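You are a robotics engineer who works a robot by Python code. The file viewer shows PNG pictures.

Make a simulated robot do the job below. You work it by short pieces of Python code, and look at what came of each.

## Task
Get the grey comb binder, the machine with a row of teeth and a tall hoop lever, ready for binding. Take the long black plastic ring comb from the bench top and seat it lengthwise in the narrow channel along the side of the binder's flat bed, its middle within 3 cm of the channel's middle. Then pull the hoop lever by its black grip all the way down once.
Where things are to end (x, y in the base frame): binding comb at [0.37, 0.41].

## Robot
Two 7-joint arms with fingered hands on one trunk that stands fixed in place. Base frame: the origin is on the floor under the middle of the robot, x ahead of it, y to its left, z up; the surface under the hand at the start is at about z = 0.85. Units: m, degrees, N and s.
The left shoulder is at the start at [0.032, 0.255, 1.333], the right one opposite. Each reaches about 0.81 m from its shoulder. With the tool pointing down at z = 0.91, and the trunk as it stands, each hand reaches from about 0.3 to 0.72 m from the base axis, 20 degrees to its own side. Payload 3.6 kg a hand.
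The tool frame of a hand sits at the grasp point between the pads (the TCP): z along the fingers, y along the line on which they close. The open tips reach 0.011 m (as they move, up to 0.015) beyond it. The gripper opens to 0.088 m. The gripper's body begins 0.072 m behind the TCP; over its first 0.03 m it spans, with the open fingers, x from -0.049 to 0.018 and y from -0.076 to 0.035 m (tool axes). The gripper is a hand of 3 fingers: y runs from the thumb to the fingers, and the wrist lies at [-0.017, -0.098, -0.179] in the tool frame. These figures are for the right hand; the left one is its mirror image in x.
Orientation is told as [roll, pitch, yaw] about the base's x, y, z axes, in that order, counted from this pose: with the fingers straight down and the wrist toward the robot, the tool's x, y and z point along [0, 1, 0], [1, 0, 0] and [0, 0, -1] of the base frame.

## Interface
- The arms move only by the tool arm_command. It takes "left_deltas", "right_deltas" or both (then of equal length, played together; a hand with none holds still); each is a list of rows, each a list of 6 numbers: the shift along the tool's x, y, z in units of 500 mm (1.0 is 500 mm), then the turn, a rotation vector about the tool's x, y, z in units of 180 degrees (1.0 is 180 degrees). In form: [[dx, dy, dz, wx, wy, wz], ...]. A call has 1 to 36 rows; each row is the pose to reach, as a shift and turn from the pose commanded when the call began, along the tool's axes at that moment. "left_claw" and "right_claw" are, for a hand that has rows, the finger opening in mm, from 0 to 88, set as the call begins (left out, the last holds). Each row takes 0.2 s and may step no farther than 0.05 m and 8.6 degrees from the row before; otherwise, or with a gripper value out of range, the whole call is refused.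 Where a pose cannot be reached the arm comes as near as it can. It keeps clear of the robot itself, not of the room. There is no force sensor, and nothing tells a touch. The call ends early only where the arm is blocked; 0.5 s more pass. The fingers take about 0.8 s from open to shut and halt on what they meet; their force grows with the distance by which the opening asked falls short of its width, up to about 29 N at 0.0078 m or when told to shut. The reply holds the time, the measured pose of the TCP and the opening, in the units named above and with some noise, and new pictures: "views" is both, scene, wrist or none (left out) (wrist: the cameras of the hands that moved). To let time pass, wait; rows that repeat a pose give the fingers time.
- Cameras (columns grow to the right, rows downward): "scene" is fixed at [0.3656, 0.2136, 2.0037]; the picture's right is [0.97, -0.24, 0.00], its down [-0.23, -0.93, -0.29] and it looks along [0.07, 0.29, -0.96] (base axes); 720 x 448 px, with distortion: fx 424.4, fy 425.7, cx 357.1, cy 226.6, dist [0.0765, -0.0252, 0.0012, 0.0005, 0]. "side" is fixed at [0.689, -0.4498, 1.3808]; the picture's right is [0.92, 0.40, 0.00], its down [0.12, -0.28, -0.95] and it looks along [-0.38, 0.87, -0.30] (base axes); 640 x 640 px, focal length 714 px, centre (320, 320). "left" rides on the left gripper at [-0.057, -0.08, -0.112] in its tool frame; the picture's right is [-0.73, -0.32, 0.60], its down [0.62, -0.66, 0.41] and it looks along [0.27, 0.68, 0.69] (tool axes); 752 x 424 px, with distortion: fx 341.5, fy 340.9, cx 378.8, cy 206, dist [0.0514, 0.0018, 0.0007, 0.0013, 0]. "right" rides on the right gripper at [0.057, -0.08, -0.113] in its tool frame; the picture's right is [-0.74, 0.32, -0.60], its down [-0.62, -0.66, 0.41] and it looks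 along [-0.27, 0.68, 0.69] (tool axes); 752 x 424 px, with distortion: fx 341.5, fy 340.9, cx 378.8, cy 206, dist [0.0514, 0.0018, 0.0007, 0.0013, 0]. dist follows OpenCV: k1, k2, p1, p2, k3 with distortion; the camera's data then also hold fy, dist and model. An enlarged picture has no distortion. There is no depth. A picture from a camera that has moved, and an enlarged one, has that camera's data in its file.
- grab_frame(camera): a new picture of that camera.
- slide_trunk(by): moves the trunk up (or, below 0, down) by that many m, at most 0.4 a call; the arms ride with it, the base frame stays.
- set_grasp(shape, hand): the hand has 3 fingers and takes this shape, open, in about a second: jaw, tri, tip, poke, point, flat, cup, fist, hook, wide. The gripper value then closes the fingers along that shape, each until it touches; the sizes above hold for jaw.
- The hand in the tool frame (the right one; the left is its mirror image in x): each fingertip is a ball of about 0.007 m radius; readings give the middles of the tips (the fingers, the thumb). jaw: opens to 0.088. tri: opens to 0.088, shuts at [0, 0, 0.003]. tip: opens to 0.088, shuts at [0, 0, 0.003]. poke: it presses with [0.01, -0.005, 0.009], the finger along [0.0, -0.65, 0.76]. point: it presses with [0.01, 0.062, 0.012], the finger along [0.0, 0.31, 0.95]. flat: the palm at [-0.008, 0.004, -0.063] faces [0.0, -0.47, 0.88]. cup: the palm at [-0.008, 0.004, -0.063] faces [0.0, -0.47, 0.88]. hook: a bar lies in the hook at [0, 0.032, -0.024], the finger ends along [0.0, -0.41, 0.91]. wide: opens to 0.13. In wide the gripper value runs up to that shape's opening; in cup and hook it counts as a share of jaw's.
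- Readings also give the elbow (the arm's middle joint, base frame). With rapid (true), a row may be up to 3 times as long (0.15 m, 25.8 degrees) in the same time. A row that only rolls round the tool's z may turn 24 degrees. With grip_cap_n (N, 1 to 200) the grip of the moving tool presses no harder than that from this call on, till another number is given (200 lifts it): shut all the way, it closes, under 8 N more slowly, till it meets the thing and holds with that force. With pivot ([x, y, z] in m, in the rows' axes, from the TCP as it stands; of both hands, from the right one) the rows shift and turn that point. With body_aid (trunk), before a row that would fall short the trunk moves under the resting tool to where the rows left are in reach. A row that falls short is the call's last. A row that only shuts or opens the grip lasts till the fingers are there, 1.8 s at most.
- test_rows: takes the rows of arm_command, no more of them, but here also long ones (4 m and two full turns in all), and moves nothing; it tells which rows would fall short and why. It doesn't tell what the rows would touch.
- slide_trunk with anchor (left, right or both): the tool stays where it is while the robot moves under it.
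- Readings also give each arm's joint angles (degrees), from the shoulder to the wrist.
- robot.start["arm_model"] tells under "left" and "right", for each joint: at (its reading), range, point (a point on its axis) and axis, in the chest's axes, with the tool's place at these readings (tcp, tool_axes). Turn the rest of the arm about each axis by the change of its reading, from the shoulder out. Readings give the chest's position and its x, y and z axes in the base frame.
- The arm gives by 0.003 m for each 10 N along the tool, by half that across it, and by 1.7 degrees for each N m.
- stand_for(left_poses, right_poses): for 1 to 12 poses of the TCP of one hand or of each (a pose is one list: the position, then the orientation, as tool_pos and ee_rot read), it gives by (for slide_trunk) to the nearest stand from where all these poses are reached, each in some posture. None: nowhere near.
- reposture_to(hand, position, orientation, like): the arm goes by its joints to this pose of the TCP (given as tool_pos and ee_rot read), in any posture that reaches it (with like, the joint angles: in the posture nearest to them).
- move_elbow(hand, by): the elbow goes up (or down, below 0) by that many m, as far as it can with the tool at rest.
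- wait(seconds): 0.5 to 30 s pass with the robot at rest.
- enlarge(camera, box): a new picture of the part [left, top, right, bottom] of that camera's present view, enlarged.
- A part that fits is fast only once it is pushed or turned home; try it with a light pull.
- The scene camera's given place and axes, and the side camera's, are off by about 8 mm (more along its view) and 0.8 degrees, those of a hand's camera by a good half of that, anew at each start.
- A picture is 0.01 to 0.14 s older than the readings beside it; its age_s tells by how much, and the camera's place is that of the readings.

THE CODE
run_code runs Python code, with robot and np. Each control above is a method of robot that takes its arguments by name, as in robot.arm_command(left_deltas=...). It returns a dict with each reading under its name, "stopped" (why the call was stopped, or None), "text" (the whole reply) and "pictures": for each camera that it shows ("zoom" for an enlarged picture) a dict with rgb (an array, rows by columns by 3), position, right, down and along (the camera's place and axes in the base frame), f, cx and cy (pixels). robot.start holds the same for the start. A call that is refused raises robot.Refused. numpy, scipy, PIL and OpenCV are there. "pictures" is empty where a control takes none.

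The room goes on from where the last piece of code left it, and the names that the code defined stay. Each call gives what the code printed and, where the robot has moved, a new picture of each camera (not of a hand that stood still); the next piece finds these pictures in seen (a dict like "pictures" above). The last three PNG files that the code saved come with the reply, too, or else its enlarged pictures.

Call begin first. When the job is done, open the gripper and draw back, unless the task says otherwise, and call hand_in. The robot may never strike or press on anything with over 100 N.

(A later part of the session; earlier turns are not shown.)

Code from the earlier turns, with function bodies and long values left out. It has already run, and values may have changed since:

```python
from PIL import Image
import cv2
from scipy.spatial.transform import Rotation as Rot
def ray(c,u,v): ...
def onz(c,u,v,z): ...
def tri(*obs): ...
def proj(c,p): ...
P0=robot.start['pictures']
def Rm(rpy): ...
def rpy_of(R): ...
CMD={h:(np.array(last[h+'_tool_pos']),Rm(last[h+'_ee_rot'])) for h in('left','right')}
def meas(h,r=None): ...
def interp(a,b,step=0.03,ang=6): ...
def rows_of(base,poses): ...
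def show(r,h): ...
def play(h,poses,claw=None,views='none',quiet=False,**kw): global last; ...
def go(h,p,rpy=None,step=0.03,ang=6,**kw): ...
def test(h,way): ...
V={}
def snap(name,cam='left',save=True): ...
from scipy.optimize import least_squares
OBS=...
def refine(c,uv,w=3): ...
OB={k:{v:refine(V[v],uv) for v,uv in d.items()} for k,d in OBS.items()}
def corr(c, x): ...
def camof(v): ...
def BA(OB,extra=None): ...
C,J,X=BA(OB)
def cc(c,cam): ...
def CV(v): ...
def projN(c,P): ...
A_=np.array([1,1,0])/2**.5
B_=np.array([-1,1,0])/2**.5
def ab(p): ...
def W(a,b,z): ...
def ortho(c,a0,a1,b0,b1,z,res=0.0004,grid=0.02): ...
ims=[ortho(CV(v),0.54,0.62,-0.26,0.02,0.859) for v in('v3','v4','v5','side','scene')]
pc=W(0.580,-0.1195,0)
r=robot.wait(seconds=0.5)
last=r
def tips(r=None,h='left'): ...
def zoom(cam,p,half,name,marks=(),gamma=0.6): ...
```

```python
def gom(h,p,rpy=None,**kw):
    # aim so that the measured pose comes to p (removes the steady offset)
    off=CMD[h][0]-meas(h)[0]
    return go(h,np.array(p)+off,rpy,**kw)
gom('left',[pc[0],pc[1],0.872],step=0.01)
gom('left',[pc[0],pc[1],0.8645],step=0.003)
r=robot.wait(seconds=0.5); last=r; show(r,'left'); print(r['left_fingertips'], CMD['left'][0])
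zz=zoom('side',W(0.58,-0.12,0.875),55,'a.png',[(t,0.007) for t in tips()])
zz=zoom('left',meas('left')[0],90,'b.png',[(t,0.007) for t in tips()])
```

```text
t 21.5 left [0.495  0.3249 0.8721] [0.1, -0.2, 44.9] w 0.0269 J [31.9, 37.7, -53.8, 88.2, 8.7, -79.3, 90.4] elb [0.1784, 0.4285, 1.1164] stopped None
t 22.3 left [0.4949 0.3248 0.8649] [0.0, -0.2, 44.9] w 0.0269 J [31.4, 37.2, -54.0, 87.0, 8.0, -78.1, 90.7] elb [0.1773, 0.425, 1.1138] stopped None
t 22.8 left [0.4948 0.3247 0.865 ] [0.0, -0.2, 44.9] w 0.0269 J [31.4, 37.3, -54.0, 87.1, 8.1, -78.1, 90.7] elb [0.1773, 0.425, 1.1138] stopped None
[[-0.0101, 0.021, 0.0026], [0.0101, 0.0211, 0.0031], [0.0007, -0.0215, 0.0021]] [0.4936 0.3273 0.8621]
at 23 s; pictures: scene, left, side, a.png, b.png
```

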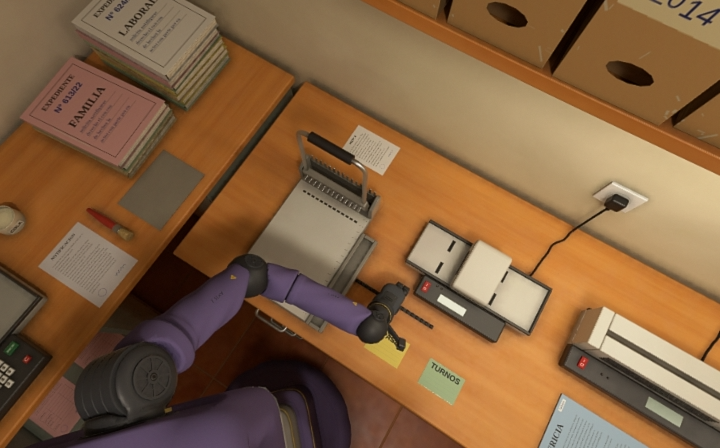

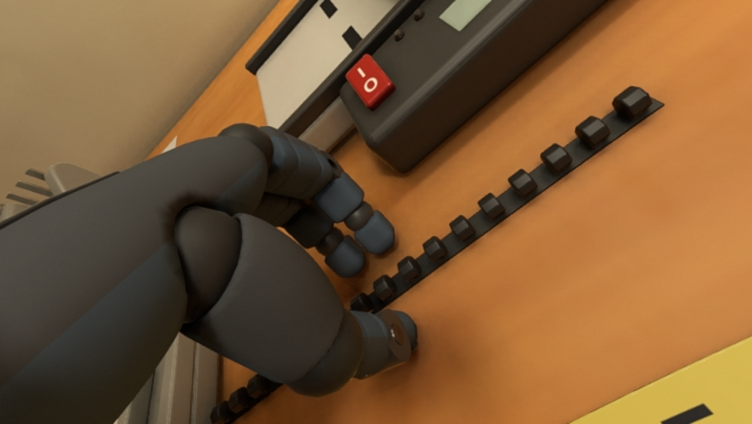

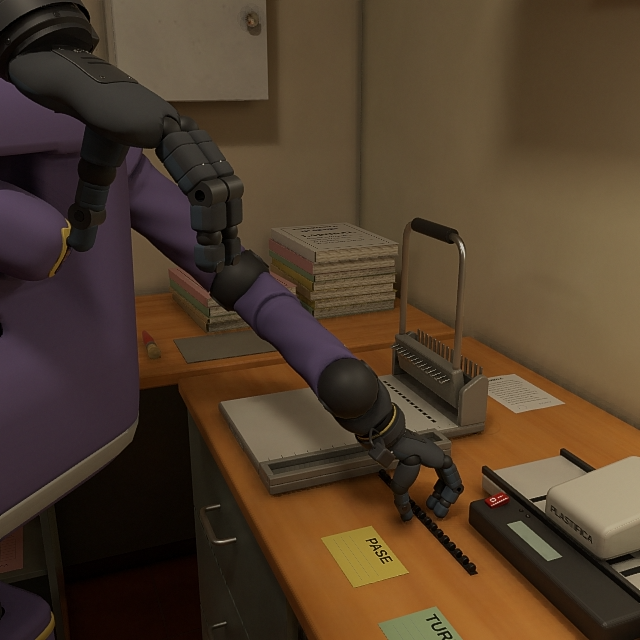

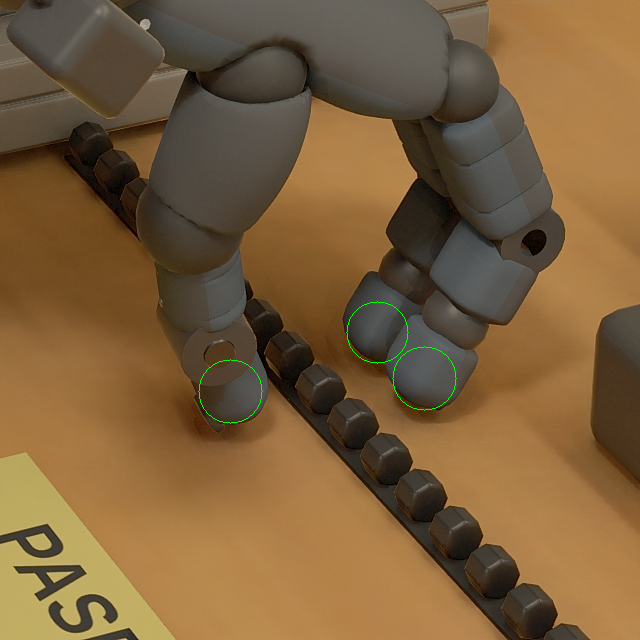

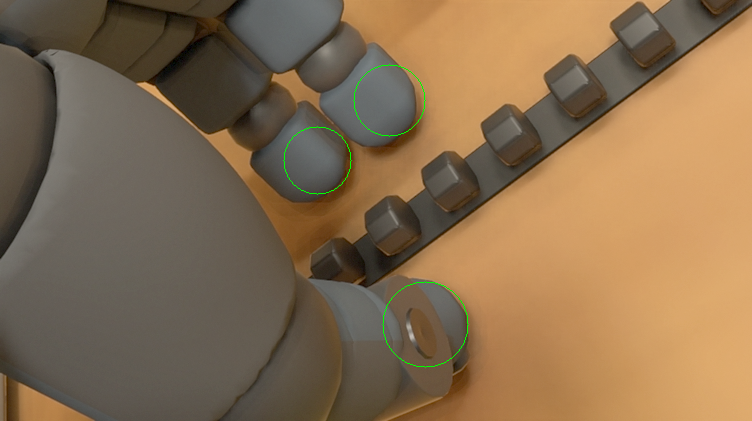

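```python
go('left',CMD['left'][0]-[0,0,0.0012])
print(last['left_fingertips'])
r=play('left',[CMD['left']]*6,claw=0,grip_cap_n=7)
r=robot.wait(seconds=0.5); last=r; show(r,'left'); print(r['left_fingertips'], CMD['left'][0])
zz=zoom('side',W(0.58,-0.12,0.875),55,'a.png',[(t,0.007) for t in tips()])
zz=zoom('left',meas('left')[0],90,'b.png',[(t,0.007) for t in tips()])
```

```text
t 23.4 left [0.4952 0.3261 0.8628] [0.1, -0.2, 44.9] w 0.0269 J [31.4, 37.2, -53.9, 86.8, 8.1, -77.9, 90.6] elb [0.1773, 0.425, 1.1138] stopped None
[[-0.0101, 0.021, 0.0026], [0.0101, 0.0211, 0.0031], [0.0007, -0.0215, 0.0021]]
t 25.8 left [0.4951 0.3262 0.863 ] [0.0, -0.2, 44.9] w 0.0044 J [31.4, 37.3, -53.9, 86.8, 8.1, -77.9, 90.6] elb [0.1792, 0.4256, 1.1115] stopped None
t 26.3 left [0.4951 0.3262 0.863 ] [0.0, -0.2, 44.9] w 0.0044 J [31.4, 37.3, -53.9, 86.8, 8.1, -77.9, 90.6] elb [0.1792, 0.4256, 1.1115] stopped None
[[-0.0099, 0.0083, 0.0042], [0.0097, 0.009, 0.0037], [-0.0003, -0.0115, 0.0037]] [0.4936 0.3273 0.8609]
at 26 s; pictures: scene, left, side, a.png, b.png
```

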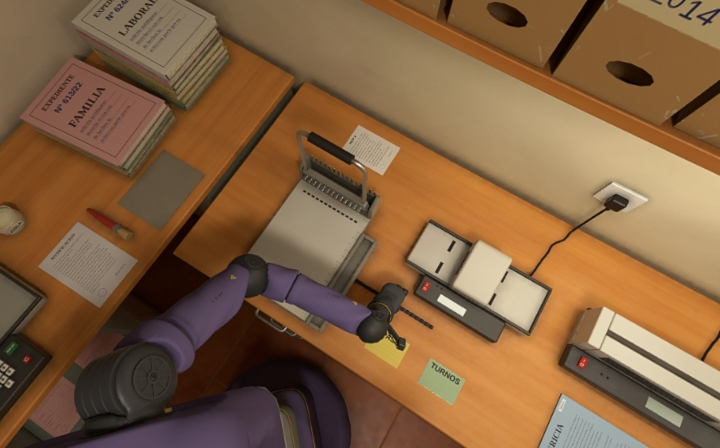

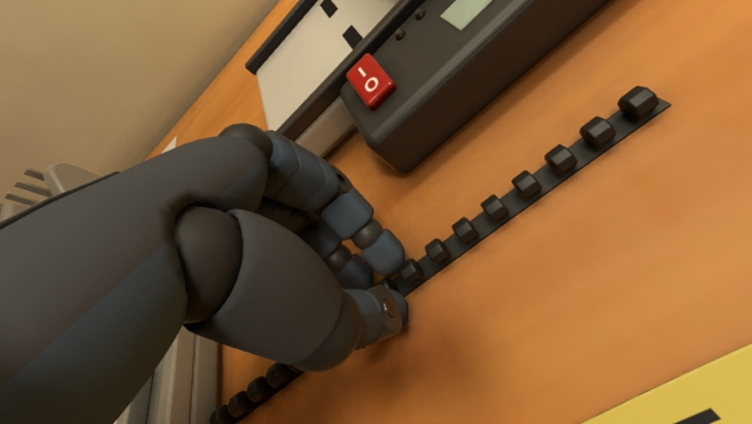

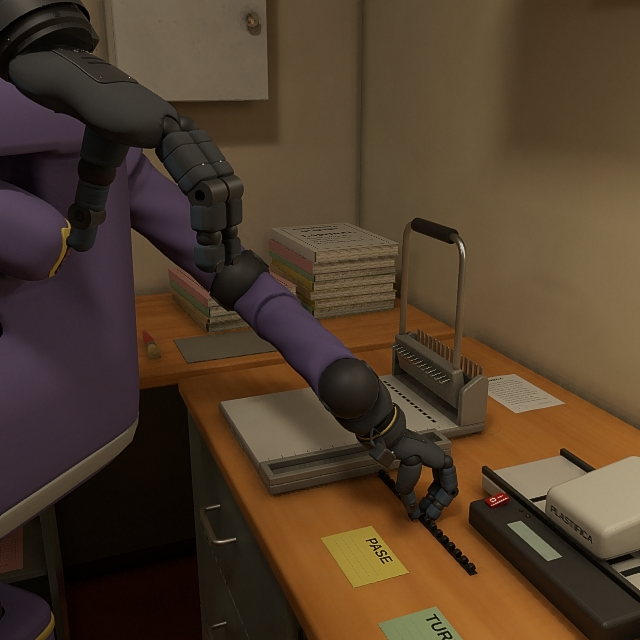

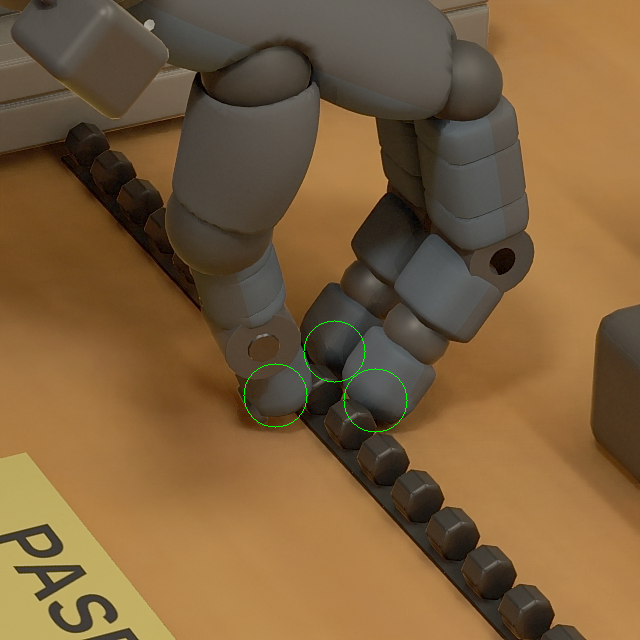

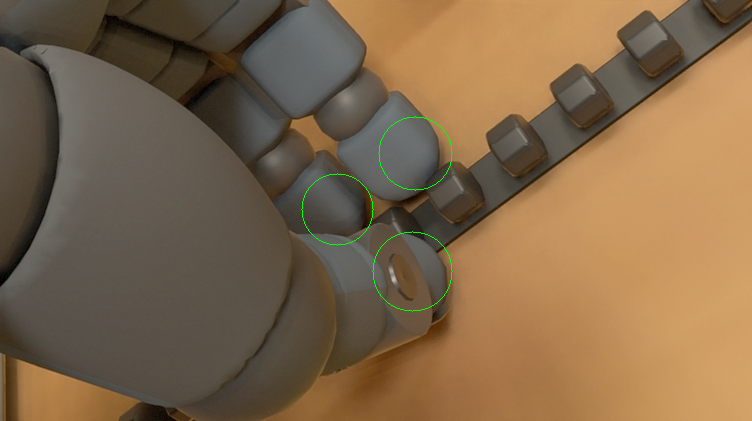

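```python
p=CMD['left'][0].copy()
go('left',p-0.004*B_+[0,0,0.003],step=0.002)
go('left',p-0.008*B_+[0,0,0.02],step=0.005)
print(last['left_fingertips'])
zz=zoom('side',W(0.58,-0.12,0.88),75,'a.png')
zz=zoom('left',meas('left')[0],90,'b.png')
```

```text
t 27.1 left [0.4981 0.3229 0.8659] [0.0, -0.2, 44.9] w 0.0043 J [31.9, 36.7, -53.9, 86.6, 8.1, -78.3, 90.3] elb [0.1801, 0.4194, 1.115] stopped None
t 28.2 left [0.5007 0.3196 0.8833] [0.1, -0.3, 44.9] w 0.0043 J [32.8, 37.1, -53.1, 89.0, 9.0, -81.1, 89.3] elb [0.1836, 0.4234, 1.1182] stopped None
[[-0.0099, 0.0083, 0.0042], [0.0097, 0.009, 0.0037], [-0.0003, -0.0115, 0.0037]]
at 28 s; pictures: scene, left, side, a.png, b.png
```

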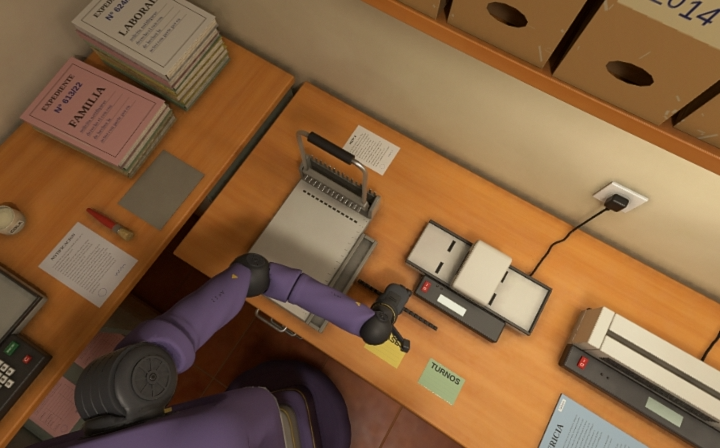

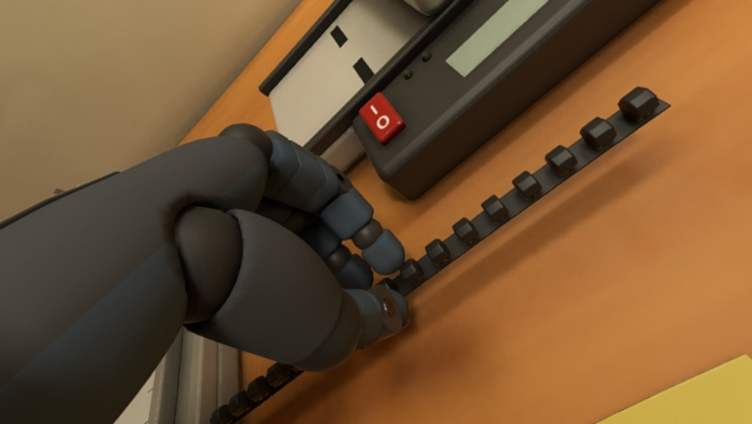

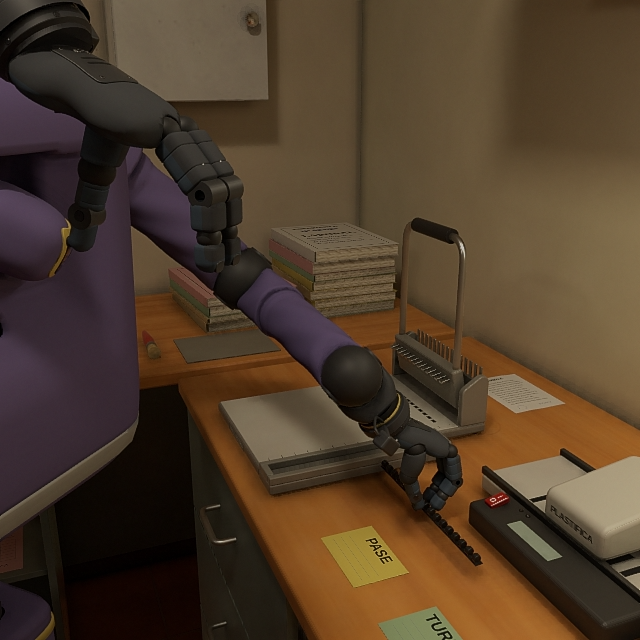

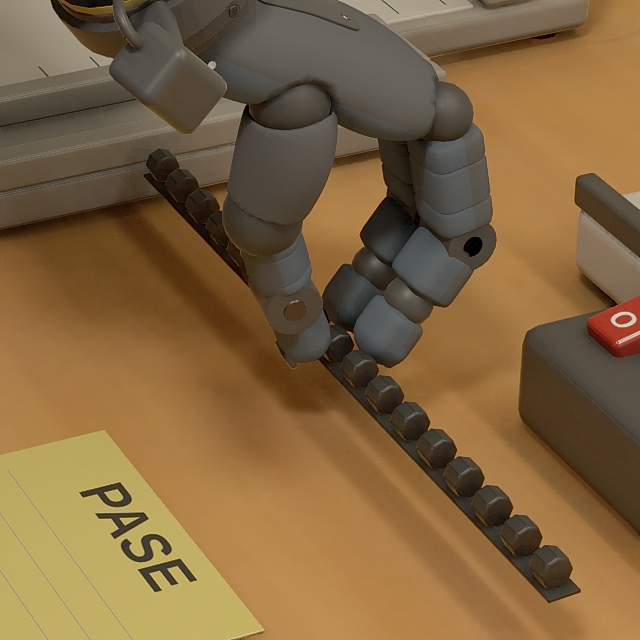

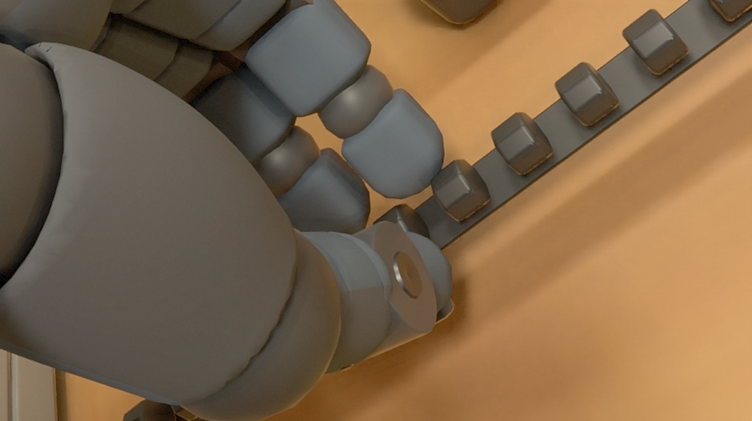

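```python
p=CMD['left'][0].copy()
go('left',[p[0],p[1],0.96],step=0.015)
go('left',W(0.555,0.026,0.96),[0,0,-45],step=0.015,ang=4)
gom('left',W(0.555,0.026,0.915),step=0.01)
print(last['left_fingertips'], ab(meas('left')[0]))
zs=zoom('side',W(0.555,0.025,0.89),110,'a.png')
snap('v7',save=False)
zc=zoom('scene',W(0.555,0.025,0.89),60,'b.png')
```

```text
t 29.9 left [0.5005 0.3201 0.9611] [0.1, -0.2, 44.9] w 0.0043 J [37.0, 41.5, -50.1, 100.7, 14.9, -92.2, 86.4] elb [0.1918, 0.4436, 1.1398] stopped None
t 35.0 left [0.3746 0.4109 0.961 ] [0.0, 0.0, -45.1] w 0.0051 J [30.3, 83.4, -60.0, 104.3, 102.4, -29.4, -42.3] elb [0.0728, 0.5635, 1.2869] stopped None
t 36.3 left [0.3748 0.4106 0.9166] [0.0, 0.0, -45.1] w 0.0051 J [27.1, 77.9, -61.0, 98.0, 103.3, -26.4, -47.7] elb [0.086, 0.5548, 1.2574] stopped None
[[-0.0097, 0.0084, 0.0028], [0.01, 0.0092, 0.0032], [-0.0005, -0.0122, 0.002]] [0.5554 0.0253 0.9166]
at 36 s; pictures: scene, left, side, a.png, b.png
```

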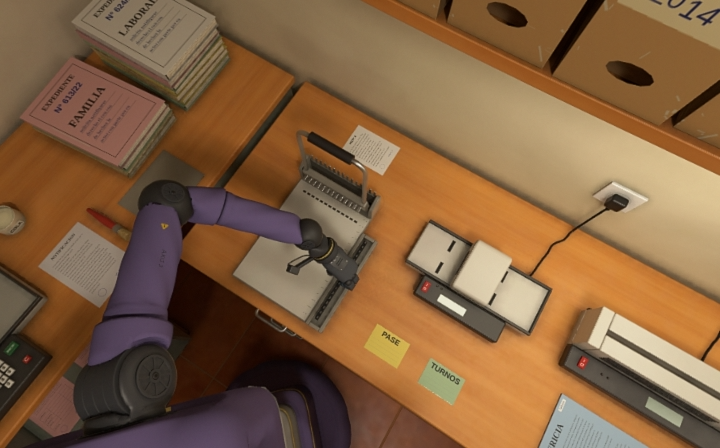

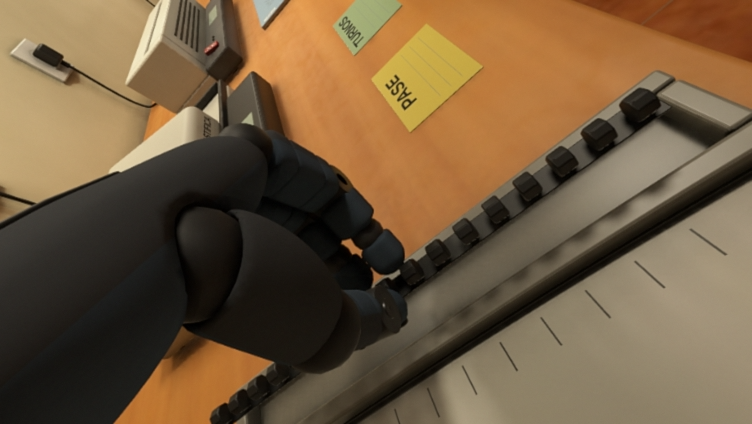

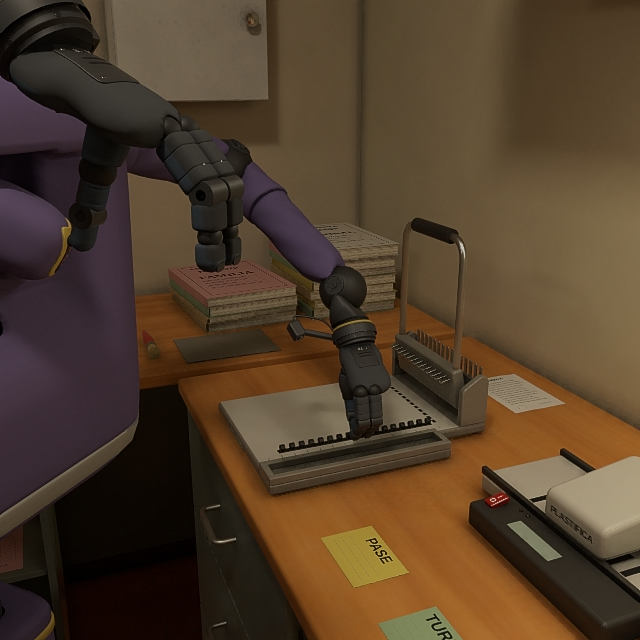

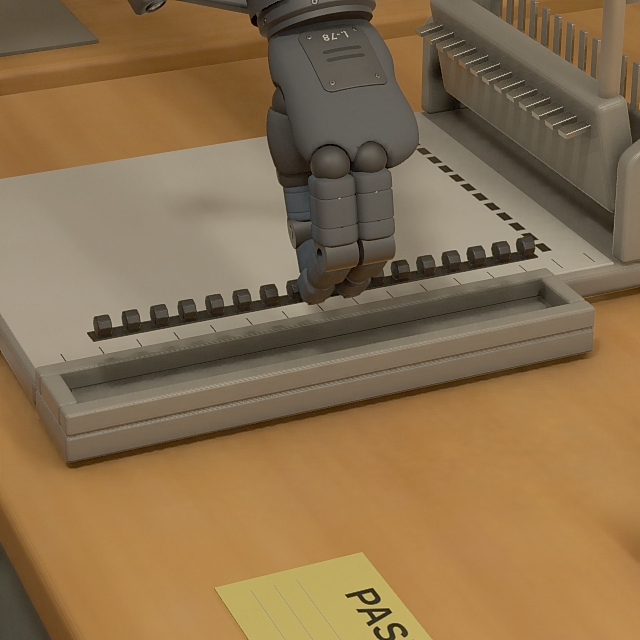

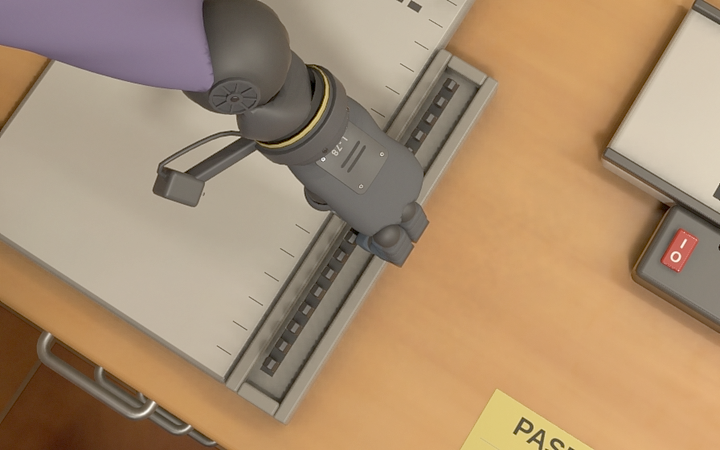

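```python
v7=CV('v7')
for nm,obs in {'near bmax':[(zs,61,377),(zc,246,381),(v7,729,130)],'near bmin':[(zs,77,403),(zc,281,400),(v7,657,94)],
 'far bmax':[(zs,540,278),(zc,447,66)],'far bmin':[(zs,569,303),(zc,479,85)],
 'comb near ring':[(zs,102,323),(zc,270,364),(v7,640,104)],'comb far ring':[(zs,526,245),(zc,451,86),(v7,220,415)]}.items():
    p,e=tri(*obs); print(nm,ab(p),e)
p,_=tri((zs,540,278),(zc,447,66))
for dz in (0.008,0.01,0.012,0.014): print(dz,proj(zs,p-[0,0,dz]))
ims=[ortho(c,0.40,0.72,-0.01,0.07,0.881) for c in(v7,CV('v2'),zs,zc)]
Image.fromarray(np.vstack(ims)).save('a.png')
```

```text
near bmax [0.423  0.0376 0.8805] [0.0004 0.0006 0.001 ]
near bmin [0.4235 0.0102 0.8815] [0.001  0.0022 0.0013]
far bmax [0.6868 0.0372 0.883 ] [0.0001 0.0001]
far bmin [0.6877 0.0101 0.8813] [0.0003 0.0003]
comb near ring [0.4411 0.0267 0.9105] [0.0005 0.0008 0.0006]
comb far ring [0.6693 0.0243 0.9104] [0.0007 0.0007 0.0007]
0.008 [539.4199 291.7166]
0.01 [539.2425 295.1395]
0.012 [539.0654 298.5585]
0.014 [538.8884 301.9736]
at 36 s; pictures: a.png
```

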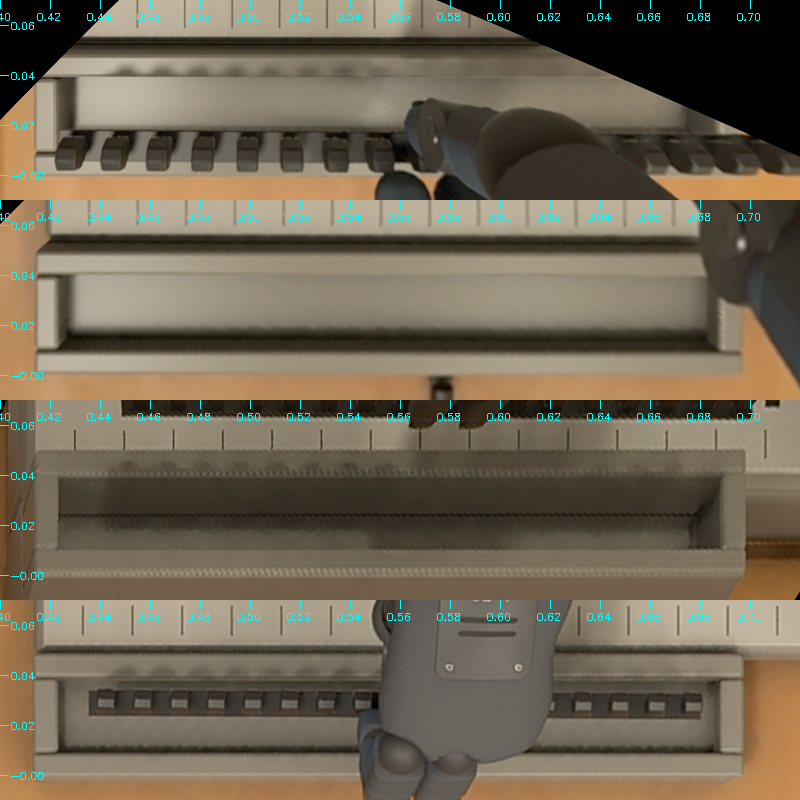

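```python
gom('left',W(0.555,0.0243,0.898),[0,0,-44.6],step=0.005)
for z in (0.893,0.891):
    go('left',CMD['left'][0]+[0,0,z-meas('left')[0][2]],step=0.002)
    print(CMD['left'][0]-meas('left')[0],ab(meas('left')[0]),last['left_fingertips'])
zs=zoom('side',W(0.555,0.025,0.89),100,'a.png')
zz=zoom('left',meas('left')[0],110,'b.png')
```

```text
t 37.4 left [0.3757 0.409  0.8964] [-0.2, 0.1, -44.6] w 0.0055 J [26.0, 75.4, -61.3, 95.3, 103.2, -25.3, -49.0] elb [0.0859, 0.5499, 1.2445] stopped None
t 38.0 left [0.3755 0.4078 0.8948] [-0.2, 0.0, -44.6] w 0.0055 J [25.8, 75.1, -61.3, 94.9, 103.5, -25.1, -49.5] elb [0.0868, 0.5497, 1.243] stopped None
[-0.0015  0.002  -0.0028] [0.5539 0.0228 0.8948] [[-0.0097, 0.0084, 0.0028], [0.01, 0.0092, 0.0032], [-0.0005, -0.0122, 0.002]]
t 38.9 left [0.375  0.4079 0.8906] [-0.2, 0.0, -44.6] w 0.0049 J [25.4, 74.5, -61.2, 94.2, 103.7, -24.9, -50.1] elb [0.0895, 0.5453, 1.2409] stopped None
[-0.001   0.0019 -0.0024] [0.5536 0.0233 0.8906] [[-0.0101, 0.0082, 0.0034], [0.0105, 0.0089, 0.0047], [0.0003, -0.0119, 0.0032]]
at 39 s; pictures: scene, left, side, a.png, b.png
```

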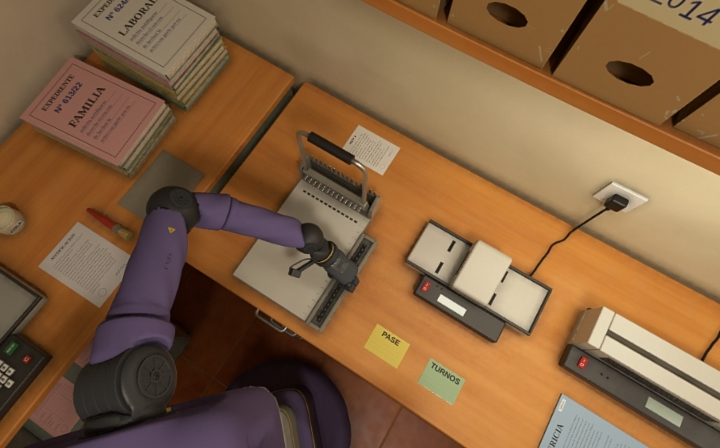

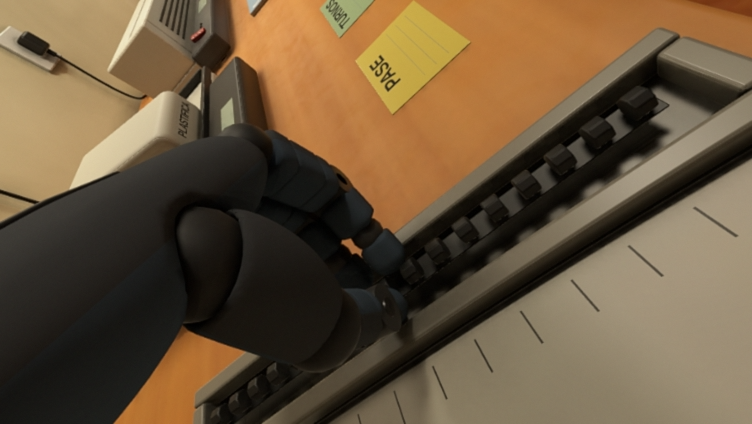

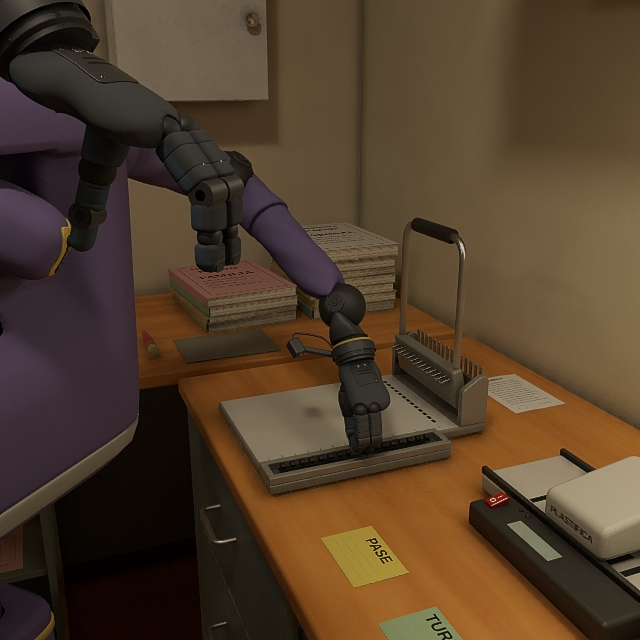

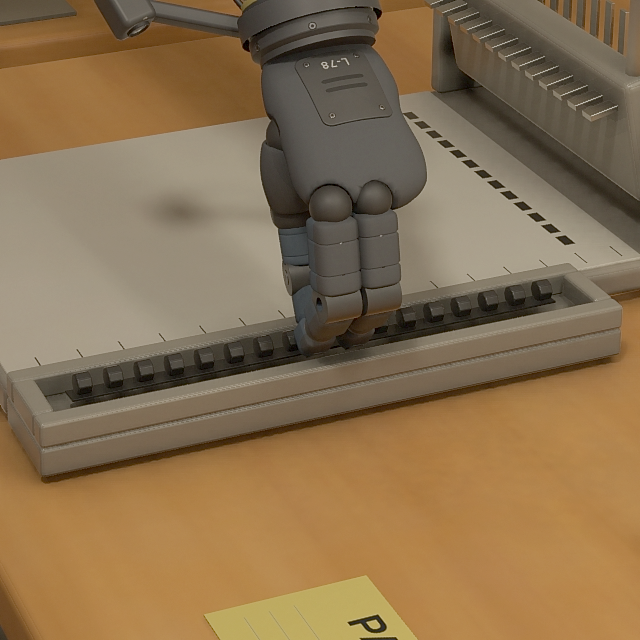

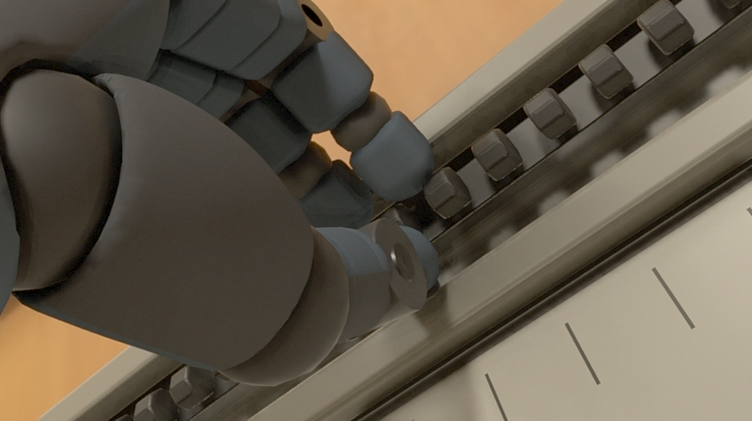

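```python
r=play('left',[CMD['left']]*5,claw=14); print(r['left_fingertips'])
zz=zoom('left',meas('left')[0],150,'b.png')
```

```text
t 41.0 left [0.3751 0.4085 0.8924] [-0.2, 0.1, -44.6] w 0.016 J [25.7, 74.7, -61.2, 94.4, 103.4, -25.2, -49.7] elb [0.0885, 0.552, 1.242] stopped None
[[-0.0098, 0.0154, 0.0049], [0.01, 0.0162, 0.0033], [-0.0001, -0.0201, 0.0035]]
at 41 s; pictures: scene, left, side, b.png
```

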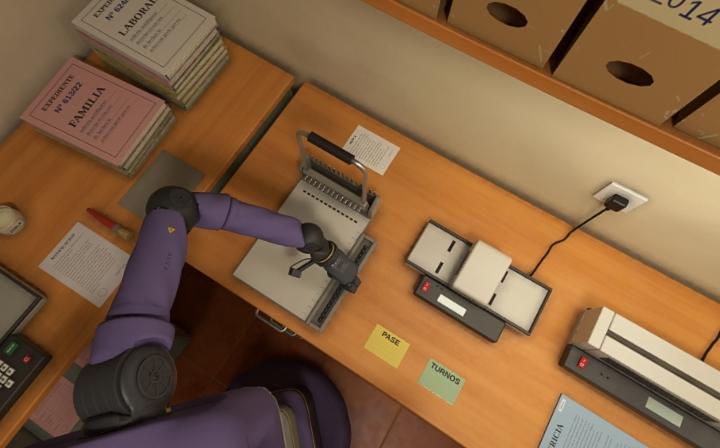

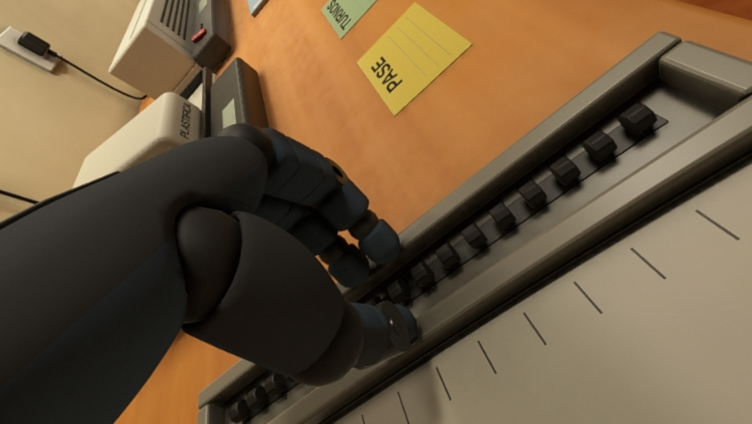

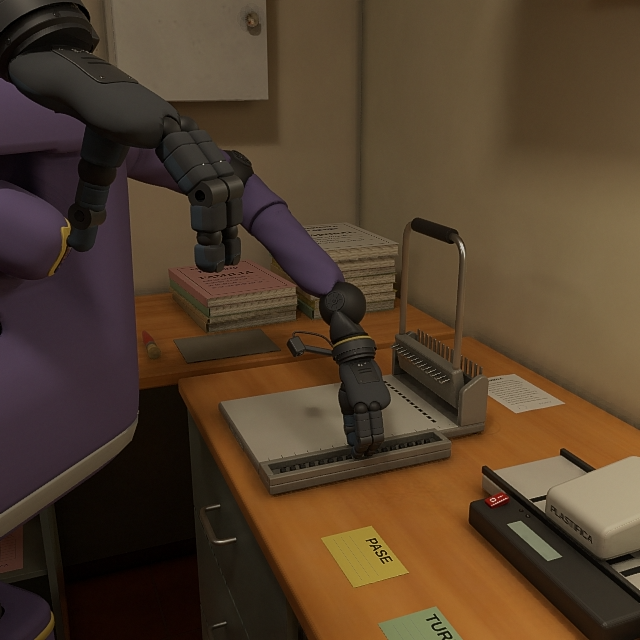

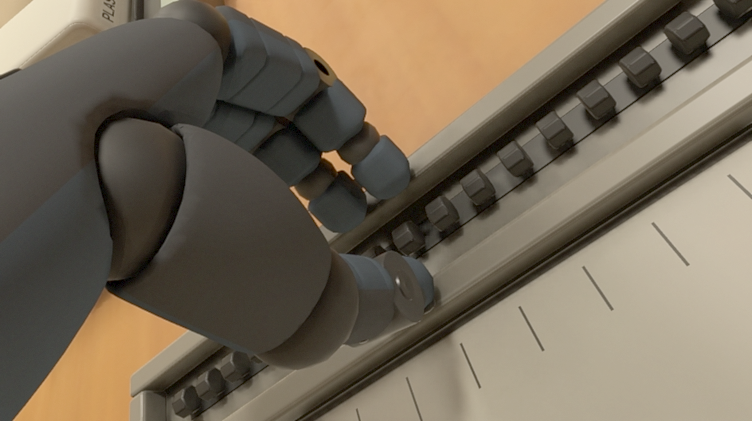

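```python
go('left',CMD['left'][0]+[0,0,0.02],step=0.005)
go('left',W(0.53,0.0,1.05),[0,0,-20],step=0.02)
go('left',W(0.50,-0.08,1.12),[0,0,20],step=0.02)
zc=zoom('scene',W(0.72,0.13,1.0),65,'a.png')
zs=zoom('side',W(0.76,0.08,0.93),60,'b.png')
zg=zoom('side',W(0.75,0.16,1.15),55,'c.png')
```

```text
t 42.3 left [0.3746 0.4099 0.9093] [-0.2, 0.1, -44.6] w 0.0152 J [26.4, 77.0, -60.7, 97.3, 102.6, -26.0, -47.2] elb [0.0853, 0.5509, 1.2525] stopped None
t 44.5 left [0.3745 0.3738 1.0527] [0.2, -0.2, -20.0] w 0.0152 J [33.8, 91.3, -54.2, 127.0, 58.6, -37.4, 29.5] elb [0.058, 0.5673, 1.3272] stopped None
t 46.8 left [0.4104 0.2957 1.1215] [-0.2, -0.1, 20.1] w 0.0152 J [53.5, 63.7, -53.2, 136.3, 42.3, -97.6, 79.5] elb [0.1705, 0.5237, 1.2456] stopped None
at 47 s; pictures: scene, left, side, a.png, b.png, c.png
```

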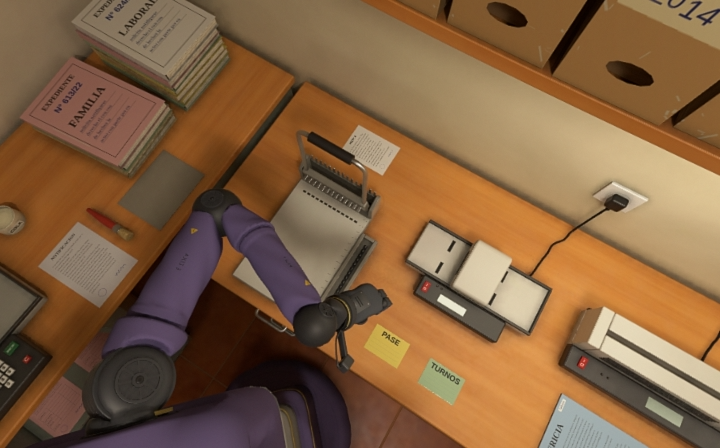

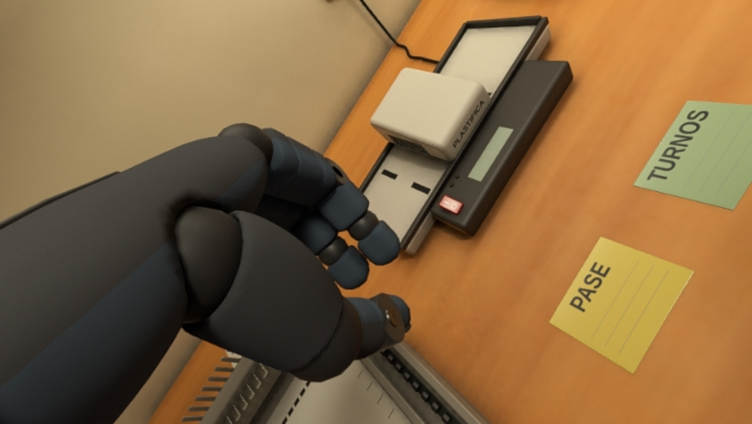

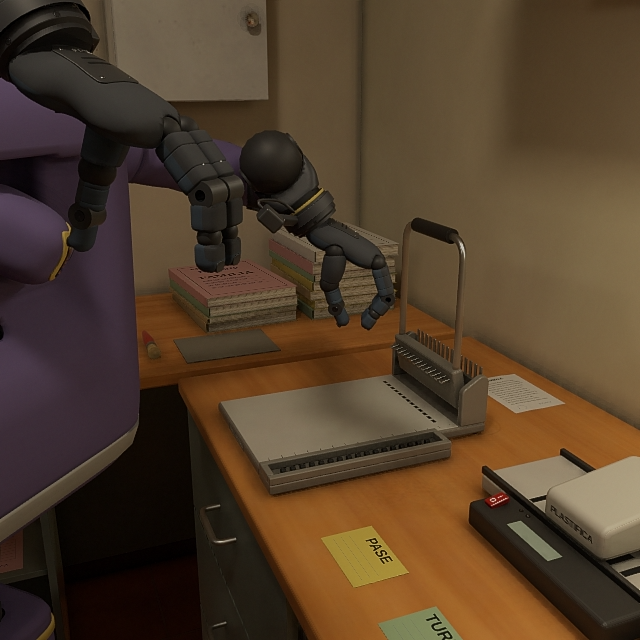

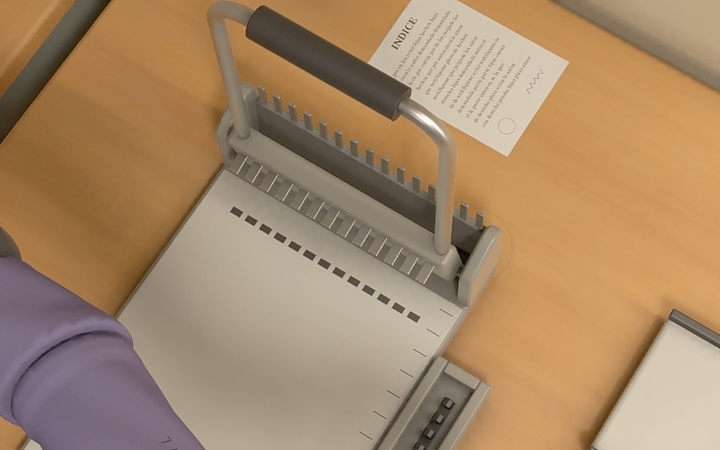

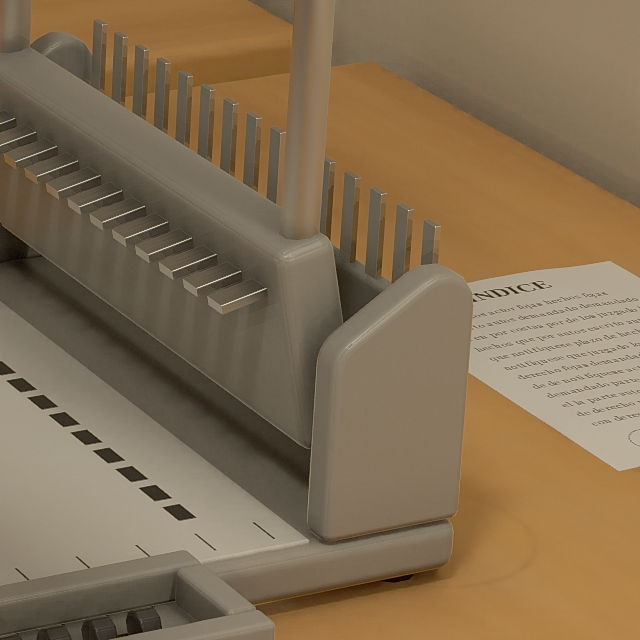

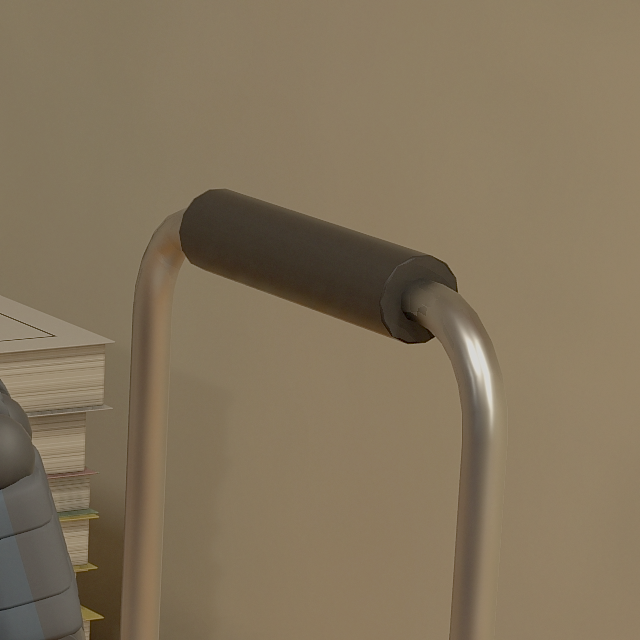

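```python
for nm,obs in {'grip R':[(zc,402,103),(zg,419,299)],'grip L':[(zc,254,22),(zg,214,229)],
 'hoop base R':[(zc,442,252),(zs,301,232)],'hoop base L':[(zc,243,133),(zs,10,45)],
 'tooth R tip':[(zc,420,281),(zs,216,303)],'hole R':[(zc,413,317),(zs,179,511)],
 'cheek front bottom outer':[(zc,468,306),(zs,326,540)],'block front top R':[(zc,447,268),(zs,281,256)]}.items():
    p,e=tri(*obs); print(nm,ab(p),e)
zp=zoom('scene',W(0.745,0.07,0.93),22,'a.png')
print({k:v for k,v in zp.items() if k!='rgb'})
def onb(c,u,v,b):
    o,d=ray(c,u,v); return o+d*(b-o@B_)/(d@B_)
for nm,uv,b in [('block bottom front',(312,447),0.068),('block top back',(327,238),0.068),('cheek top front',(335,352),0.052),('cheek top back',(468,288),0.052),('cheek bottom back',(458,515),0.052),('cheek bottom front',(326,540),0.052)]:
    print(nm,ab(onb(zs,*uv,b)))
for z in (0.90,0.91,0.92,0.93,0.94): print(z,ab(onz(zc,459,272,z)))
```

```text
grip R [0.7512 0.114  1.1657] [0.0006 0.0006]
grip L [0.7502 0.2235 1.1656] [0.0001 0.0001]
hoop base R [0.7471 0.0762 0.9627] [0.0009 0.0009]
hoop base L [0.7483 0.2578 0.9626] [0. 0.]
tooth R tip [0.7242 0.0823 0.9415] [0. 0.]
hole R [0.7151 0.0826 0.8752] [0.0003 0.0003]
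cheek front bottom outer [0.7463 0.0501 0.8749] [0. 0.]
block front top R [0.7373 0.0676 0.9602] [0.001 0.001]
{'position': array([0.3657, 0.2128, 2.0056]), 'right': array([ 0.9737, -0.2278,  0.0035]), 'down': array([-0.2168, -0.9313, -0.2928]), 'along': array([ 0.07  ,  0.2844, -0.9562]), 'f': 4350.1, 'cx': 279.1, 'cy': 414.8, 'age_s': 0.102}
block bottom front [0.7512 0.068  0.8963]
block top back [0.7518 0.068  0.9633]
cheek top front [0.7463 0.052  0.9344]
cheek top back [0.791  0.052  0.9475]
cheek bottom back [0.7936 0.052  0.8734]
cheek bottom front [0.7474 0.052  0.8738]
0.9 [0.7593 0.0674 0.9   ]
0.91 [0.7561 0.0658 0.91  ]
0.92 [0.7529 0.0642 0.92  ]
0.93 [0.7498 0.0626 0.93  ]
0.94 [0.7466 0.0611 0.94  ]
at 47 s; pictures: a.png
```

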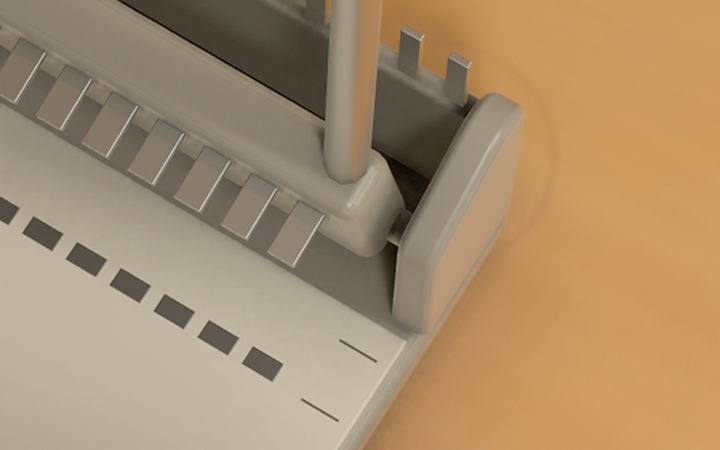

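```python
def profile(label):
    p,R=meas('left')
    c0=CV('side'); u,v=proj(c0,p+R@[0,0,-0.04])
    z=cc(robot.enlarge(camera='side',box=[int(u-65),int(v-65),int(u+65),int(v+65)])['pictures']['zoom'],'side')
    ys=np.arange(-0.09,0.09,0.0004); zz_=np.arange(-0.12,0.03,0.0004)
    Y,Z=np.meshgrid(ys,zz_); P=p+Y.reshape(-1,1)*R[:,1]+Z.reshape(-1,1)*R[:,2]
    uv=projN(z,P).reshape(len(zz_),len(ys),2).astype(np.float32)
    im=cv2.remap(z['rgb'],uv[...,0],uv[...,1],cv2.INTER_LINEAR); im=np.ascontiguousarray((255*(im/255.)**0.55).astype(np.uint8))
    for y in np.arange(-0.08,0.081,0.02):
        for w in np.arange(-0.1,0.021,0.02):
            cv2.circle(im,(int(round((y+0.09)/0.0004)),int(round((w+0.12)/0.0004))),4 if abs(y)+abs(w)<1e-6 else 1,(0,255,0),-1)
    cv2.putText(im,label,(5,20),0,0.6,(255,255,0)); print(label,last['left_width'],last['left_fingertips'])
    return im
ims=[]
play('left',[CMD['left']]*5,claw=10,quiet=True,grip_cap_n=200); ims.append(profile('jaw10'))
play('left',[CMD['left']]*5,claw=55,quiet=True); ims.append(profile('jaw55'))
last=robot.set_grasp(shape='hook',hand='left'); ims.append(profile('hook open'))
play('left',[CMD['left']]*5,claw=40,quiet=True); ims.append(profile('hook40'))
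Image.fromarray(np.vstack([np.hstack(ims[:2]),np.hstack(ims[2:])])).save('a.png')
```

```text
jaw10 0.0094 [[-0.0104, 0.0113, 0.0034], [0.0104, 0.0122, 0.0032], [0.0009, -0.0128, 0.0024]]
jaw55 0.054 [[-0.0103, 0.0353, 0.004], [0.0099, 0.035, 0.0038], [0.0002, -0.0357, 0.003]]
hook open 0.0401 [[-0.0097, 0.04, 0.0], [0.0102, 0.0403, -0.0005], [-0.0418, 0.0406, -0.0354]]
hook40 0.0181 [[-0.0102, 0.0075, -0.0117], [0.0098, 0.0068, -0.0122], [-0.0422, 0.0403, -0.0351]]
at 55 s; pictures: scene, side, a.png
```

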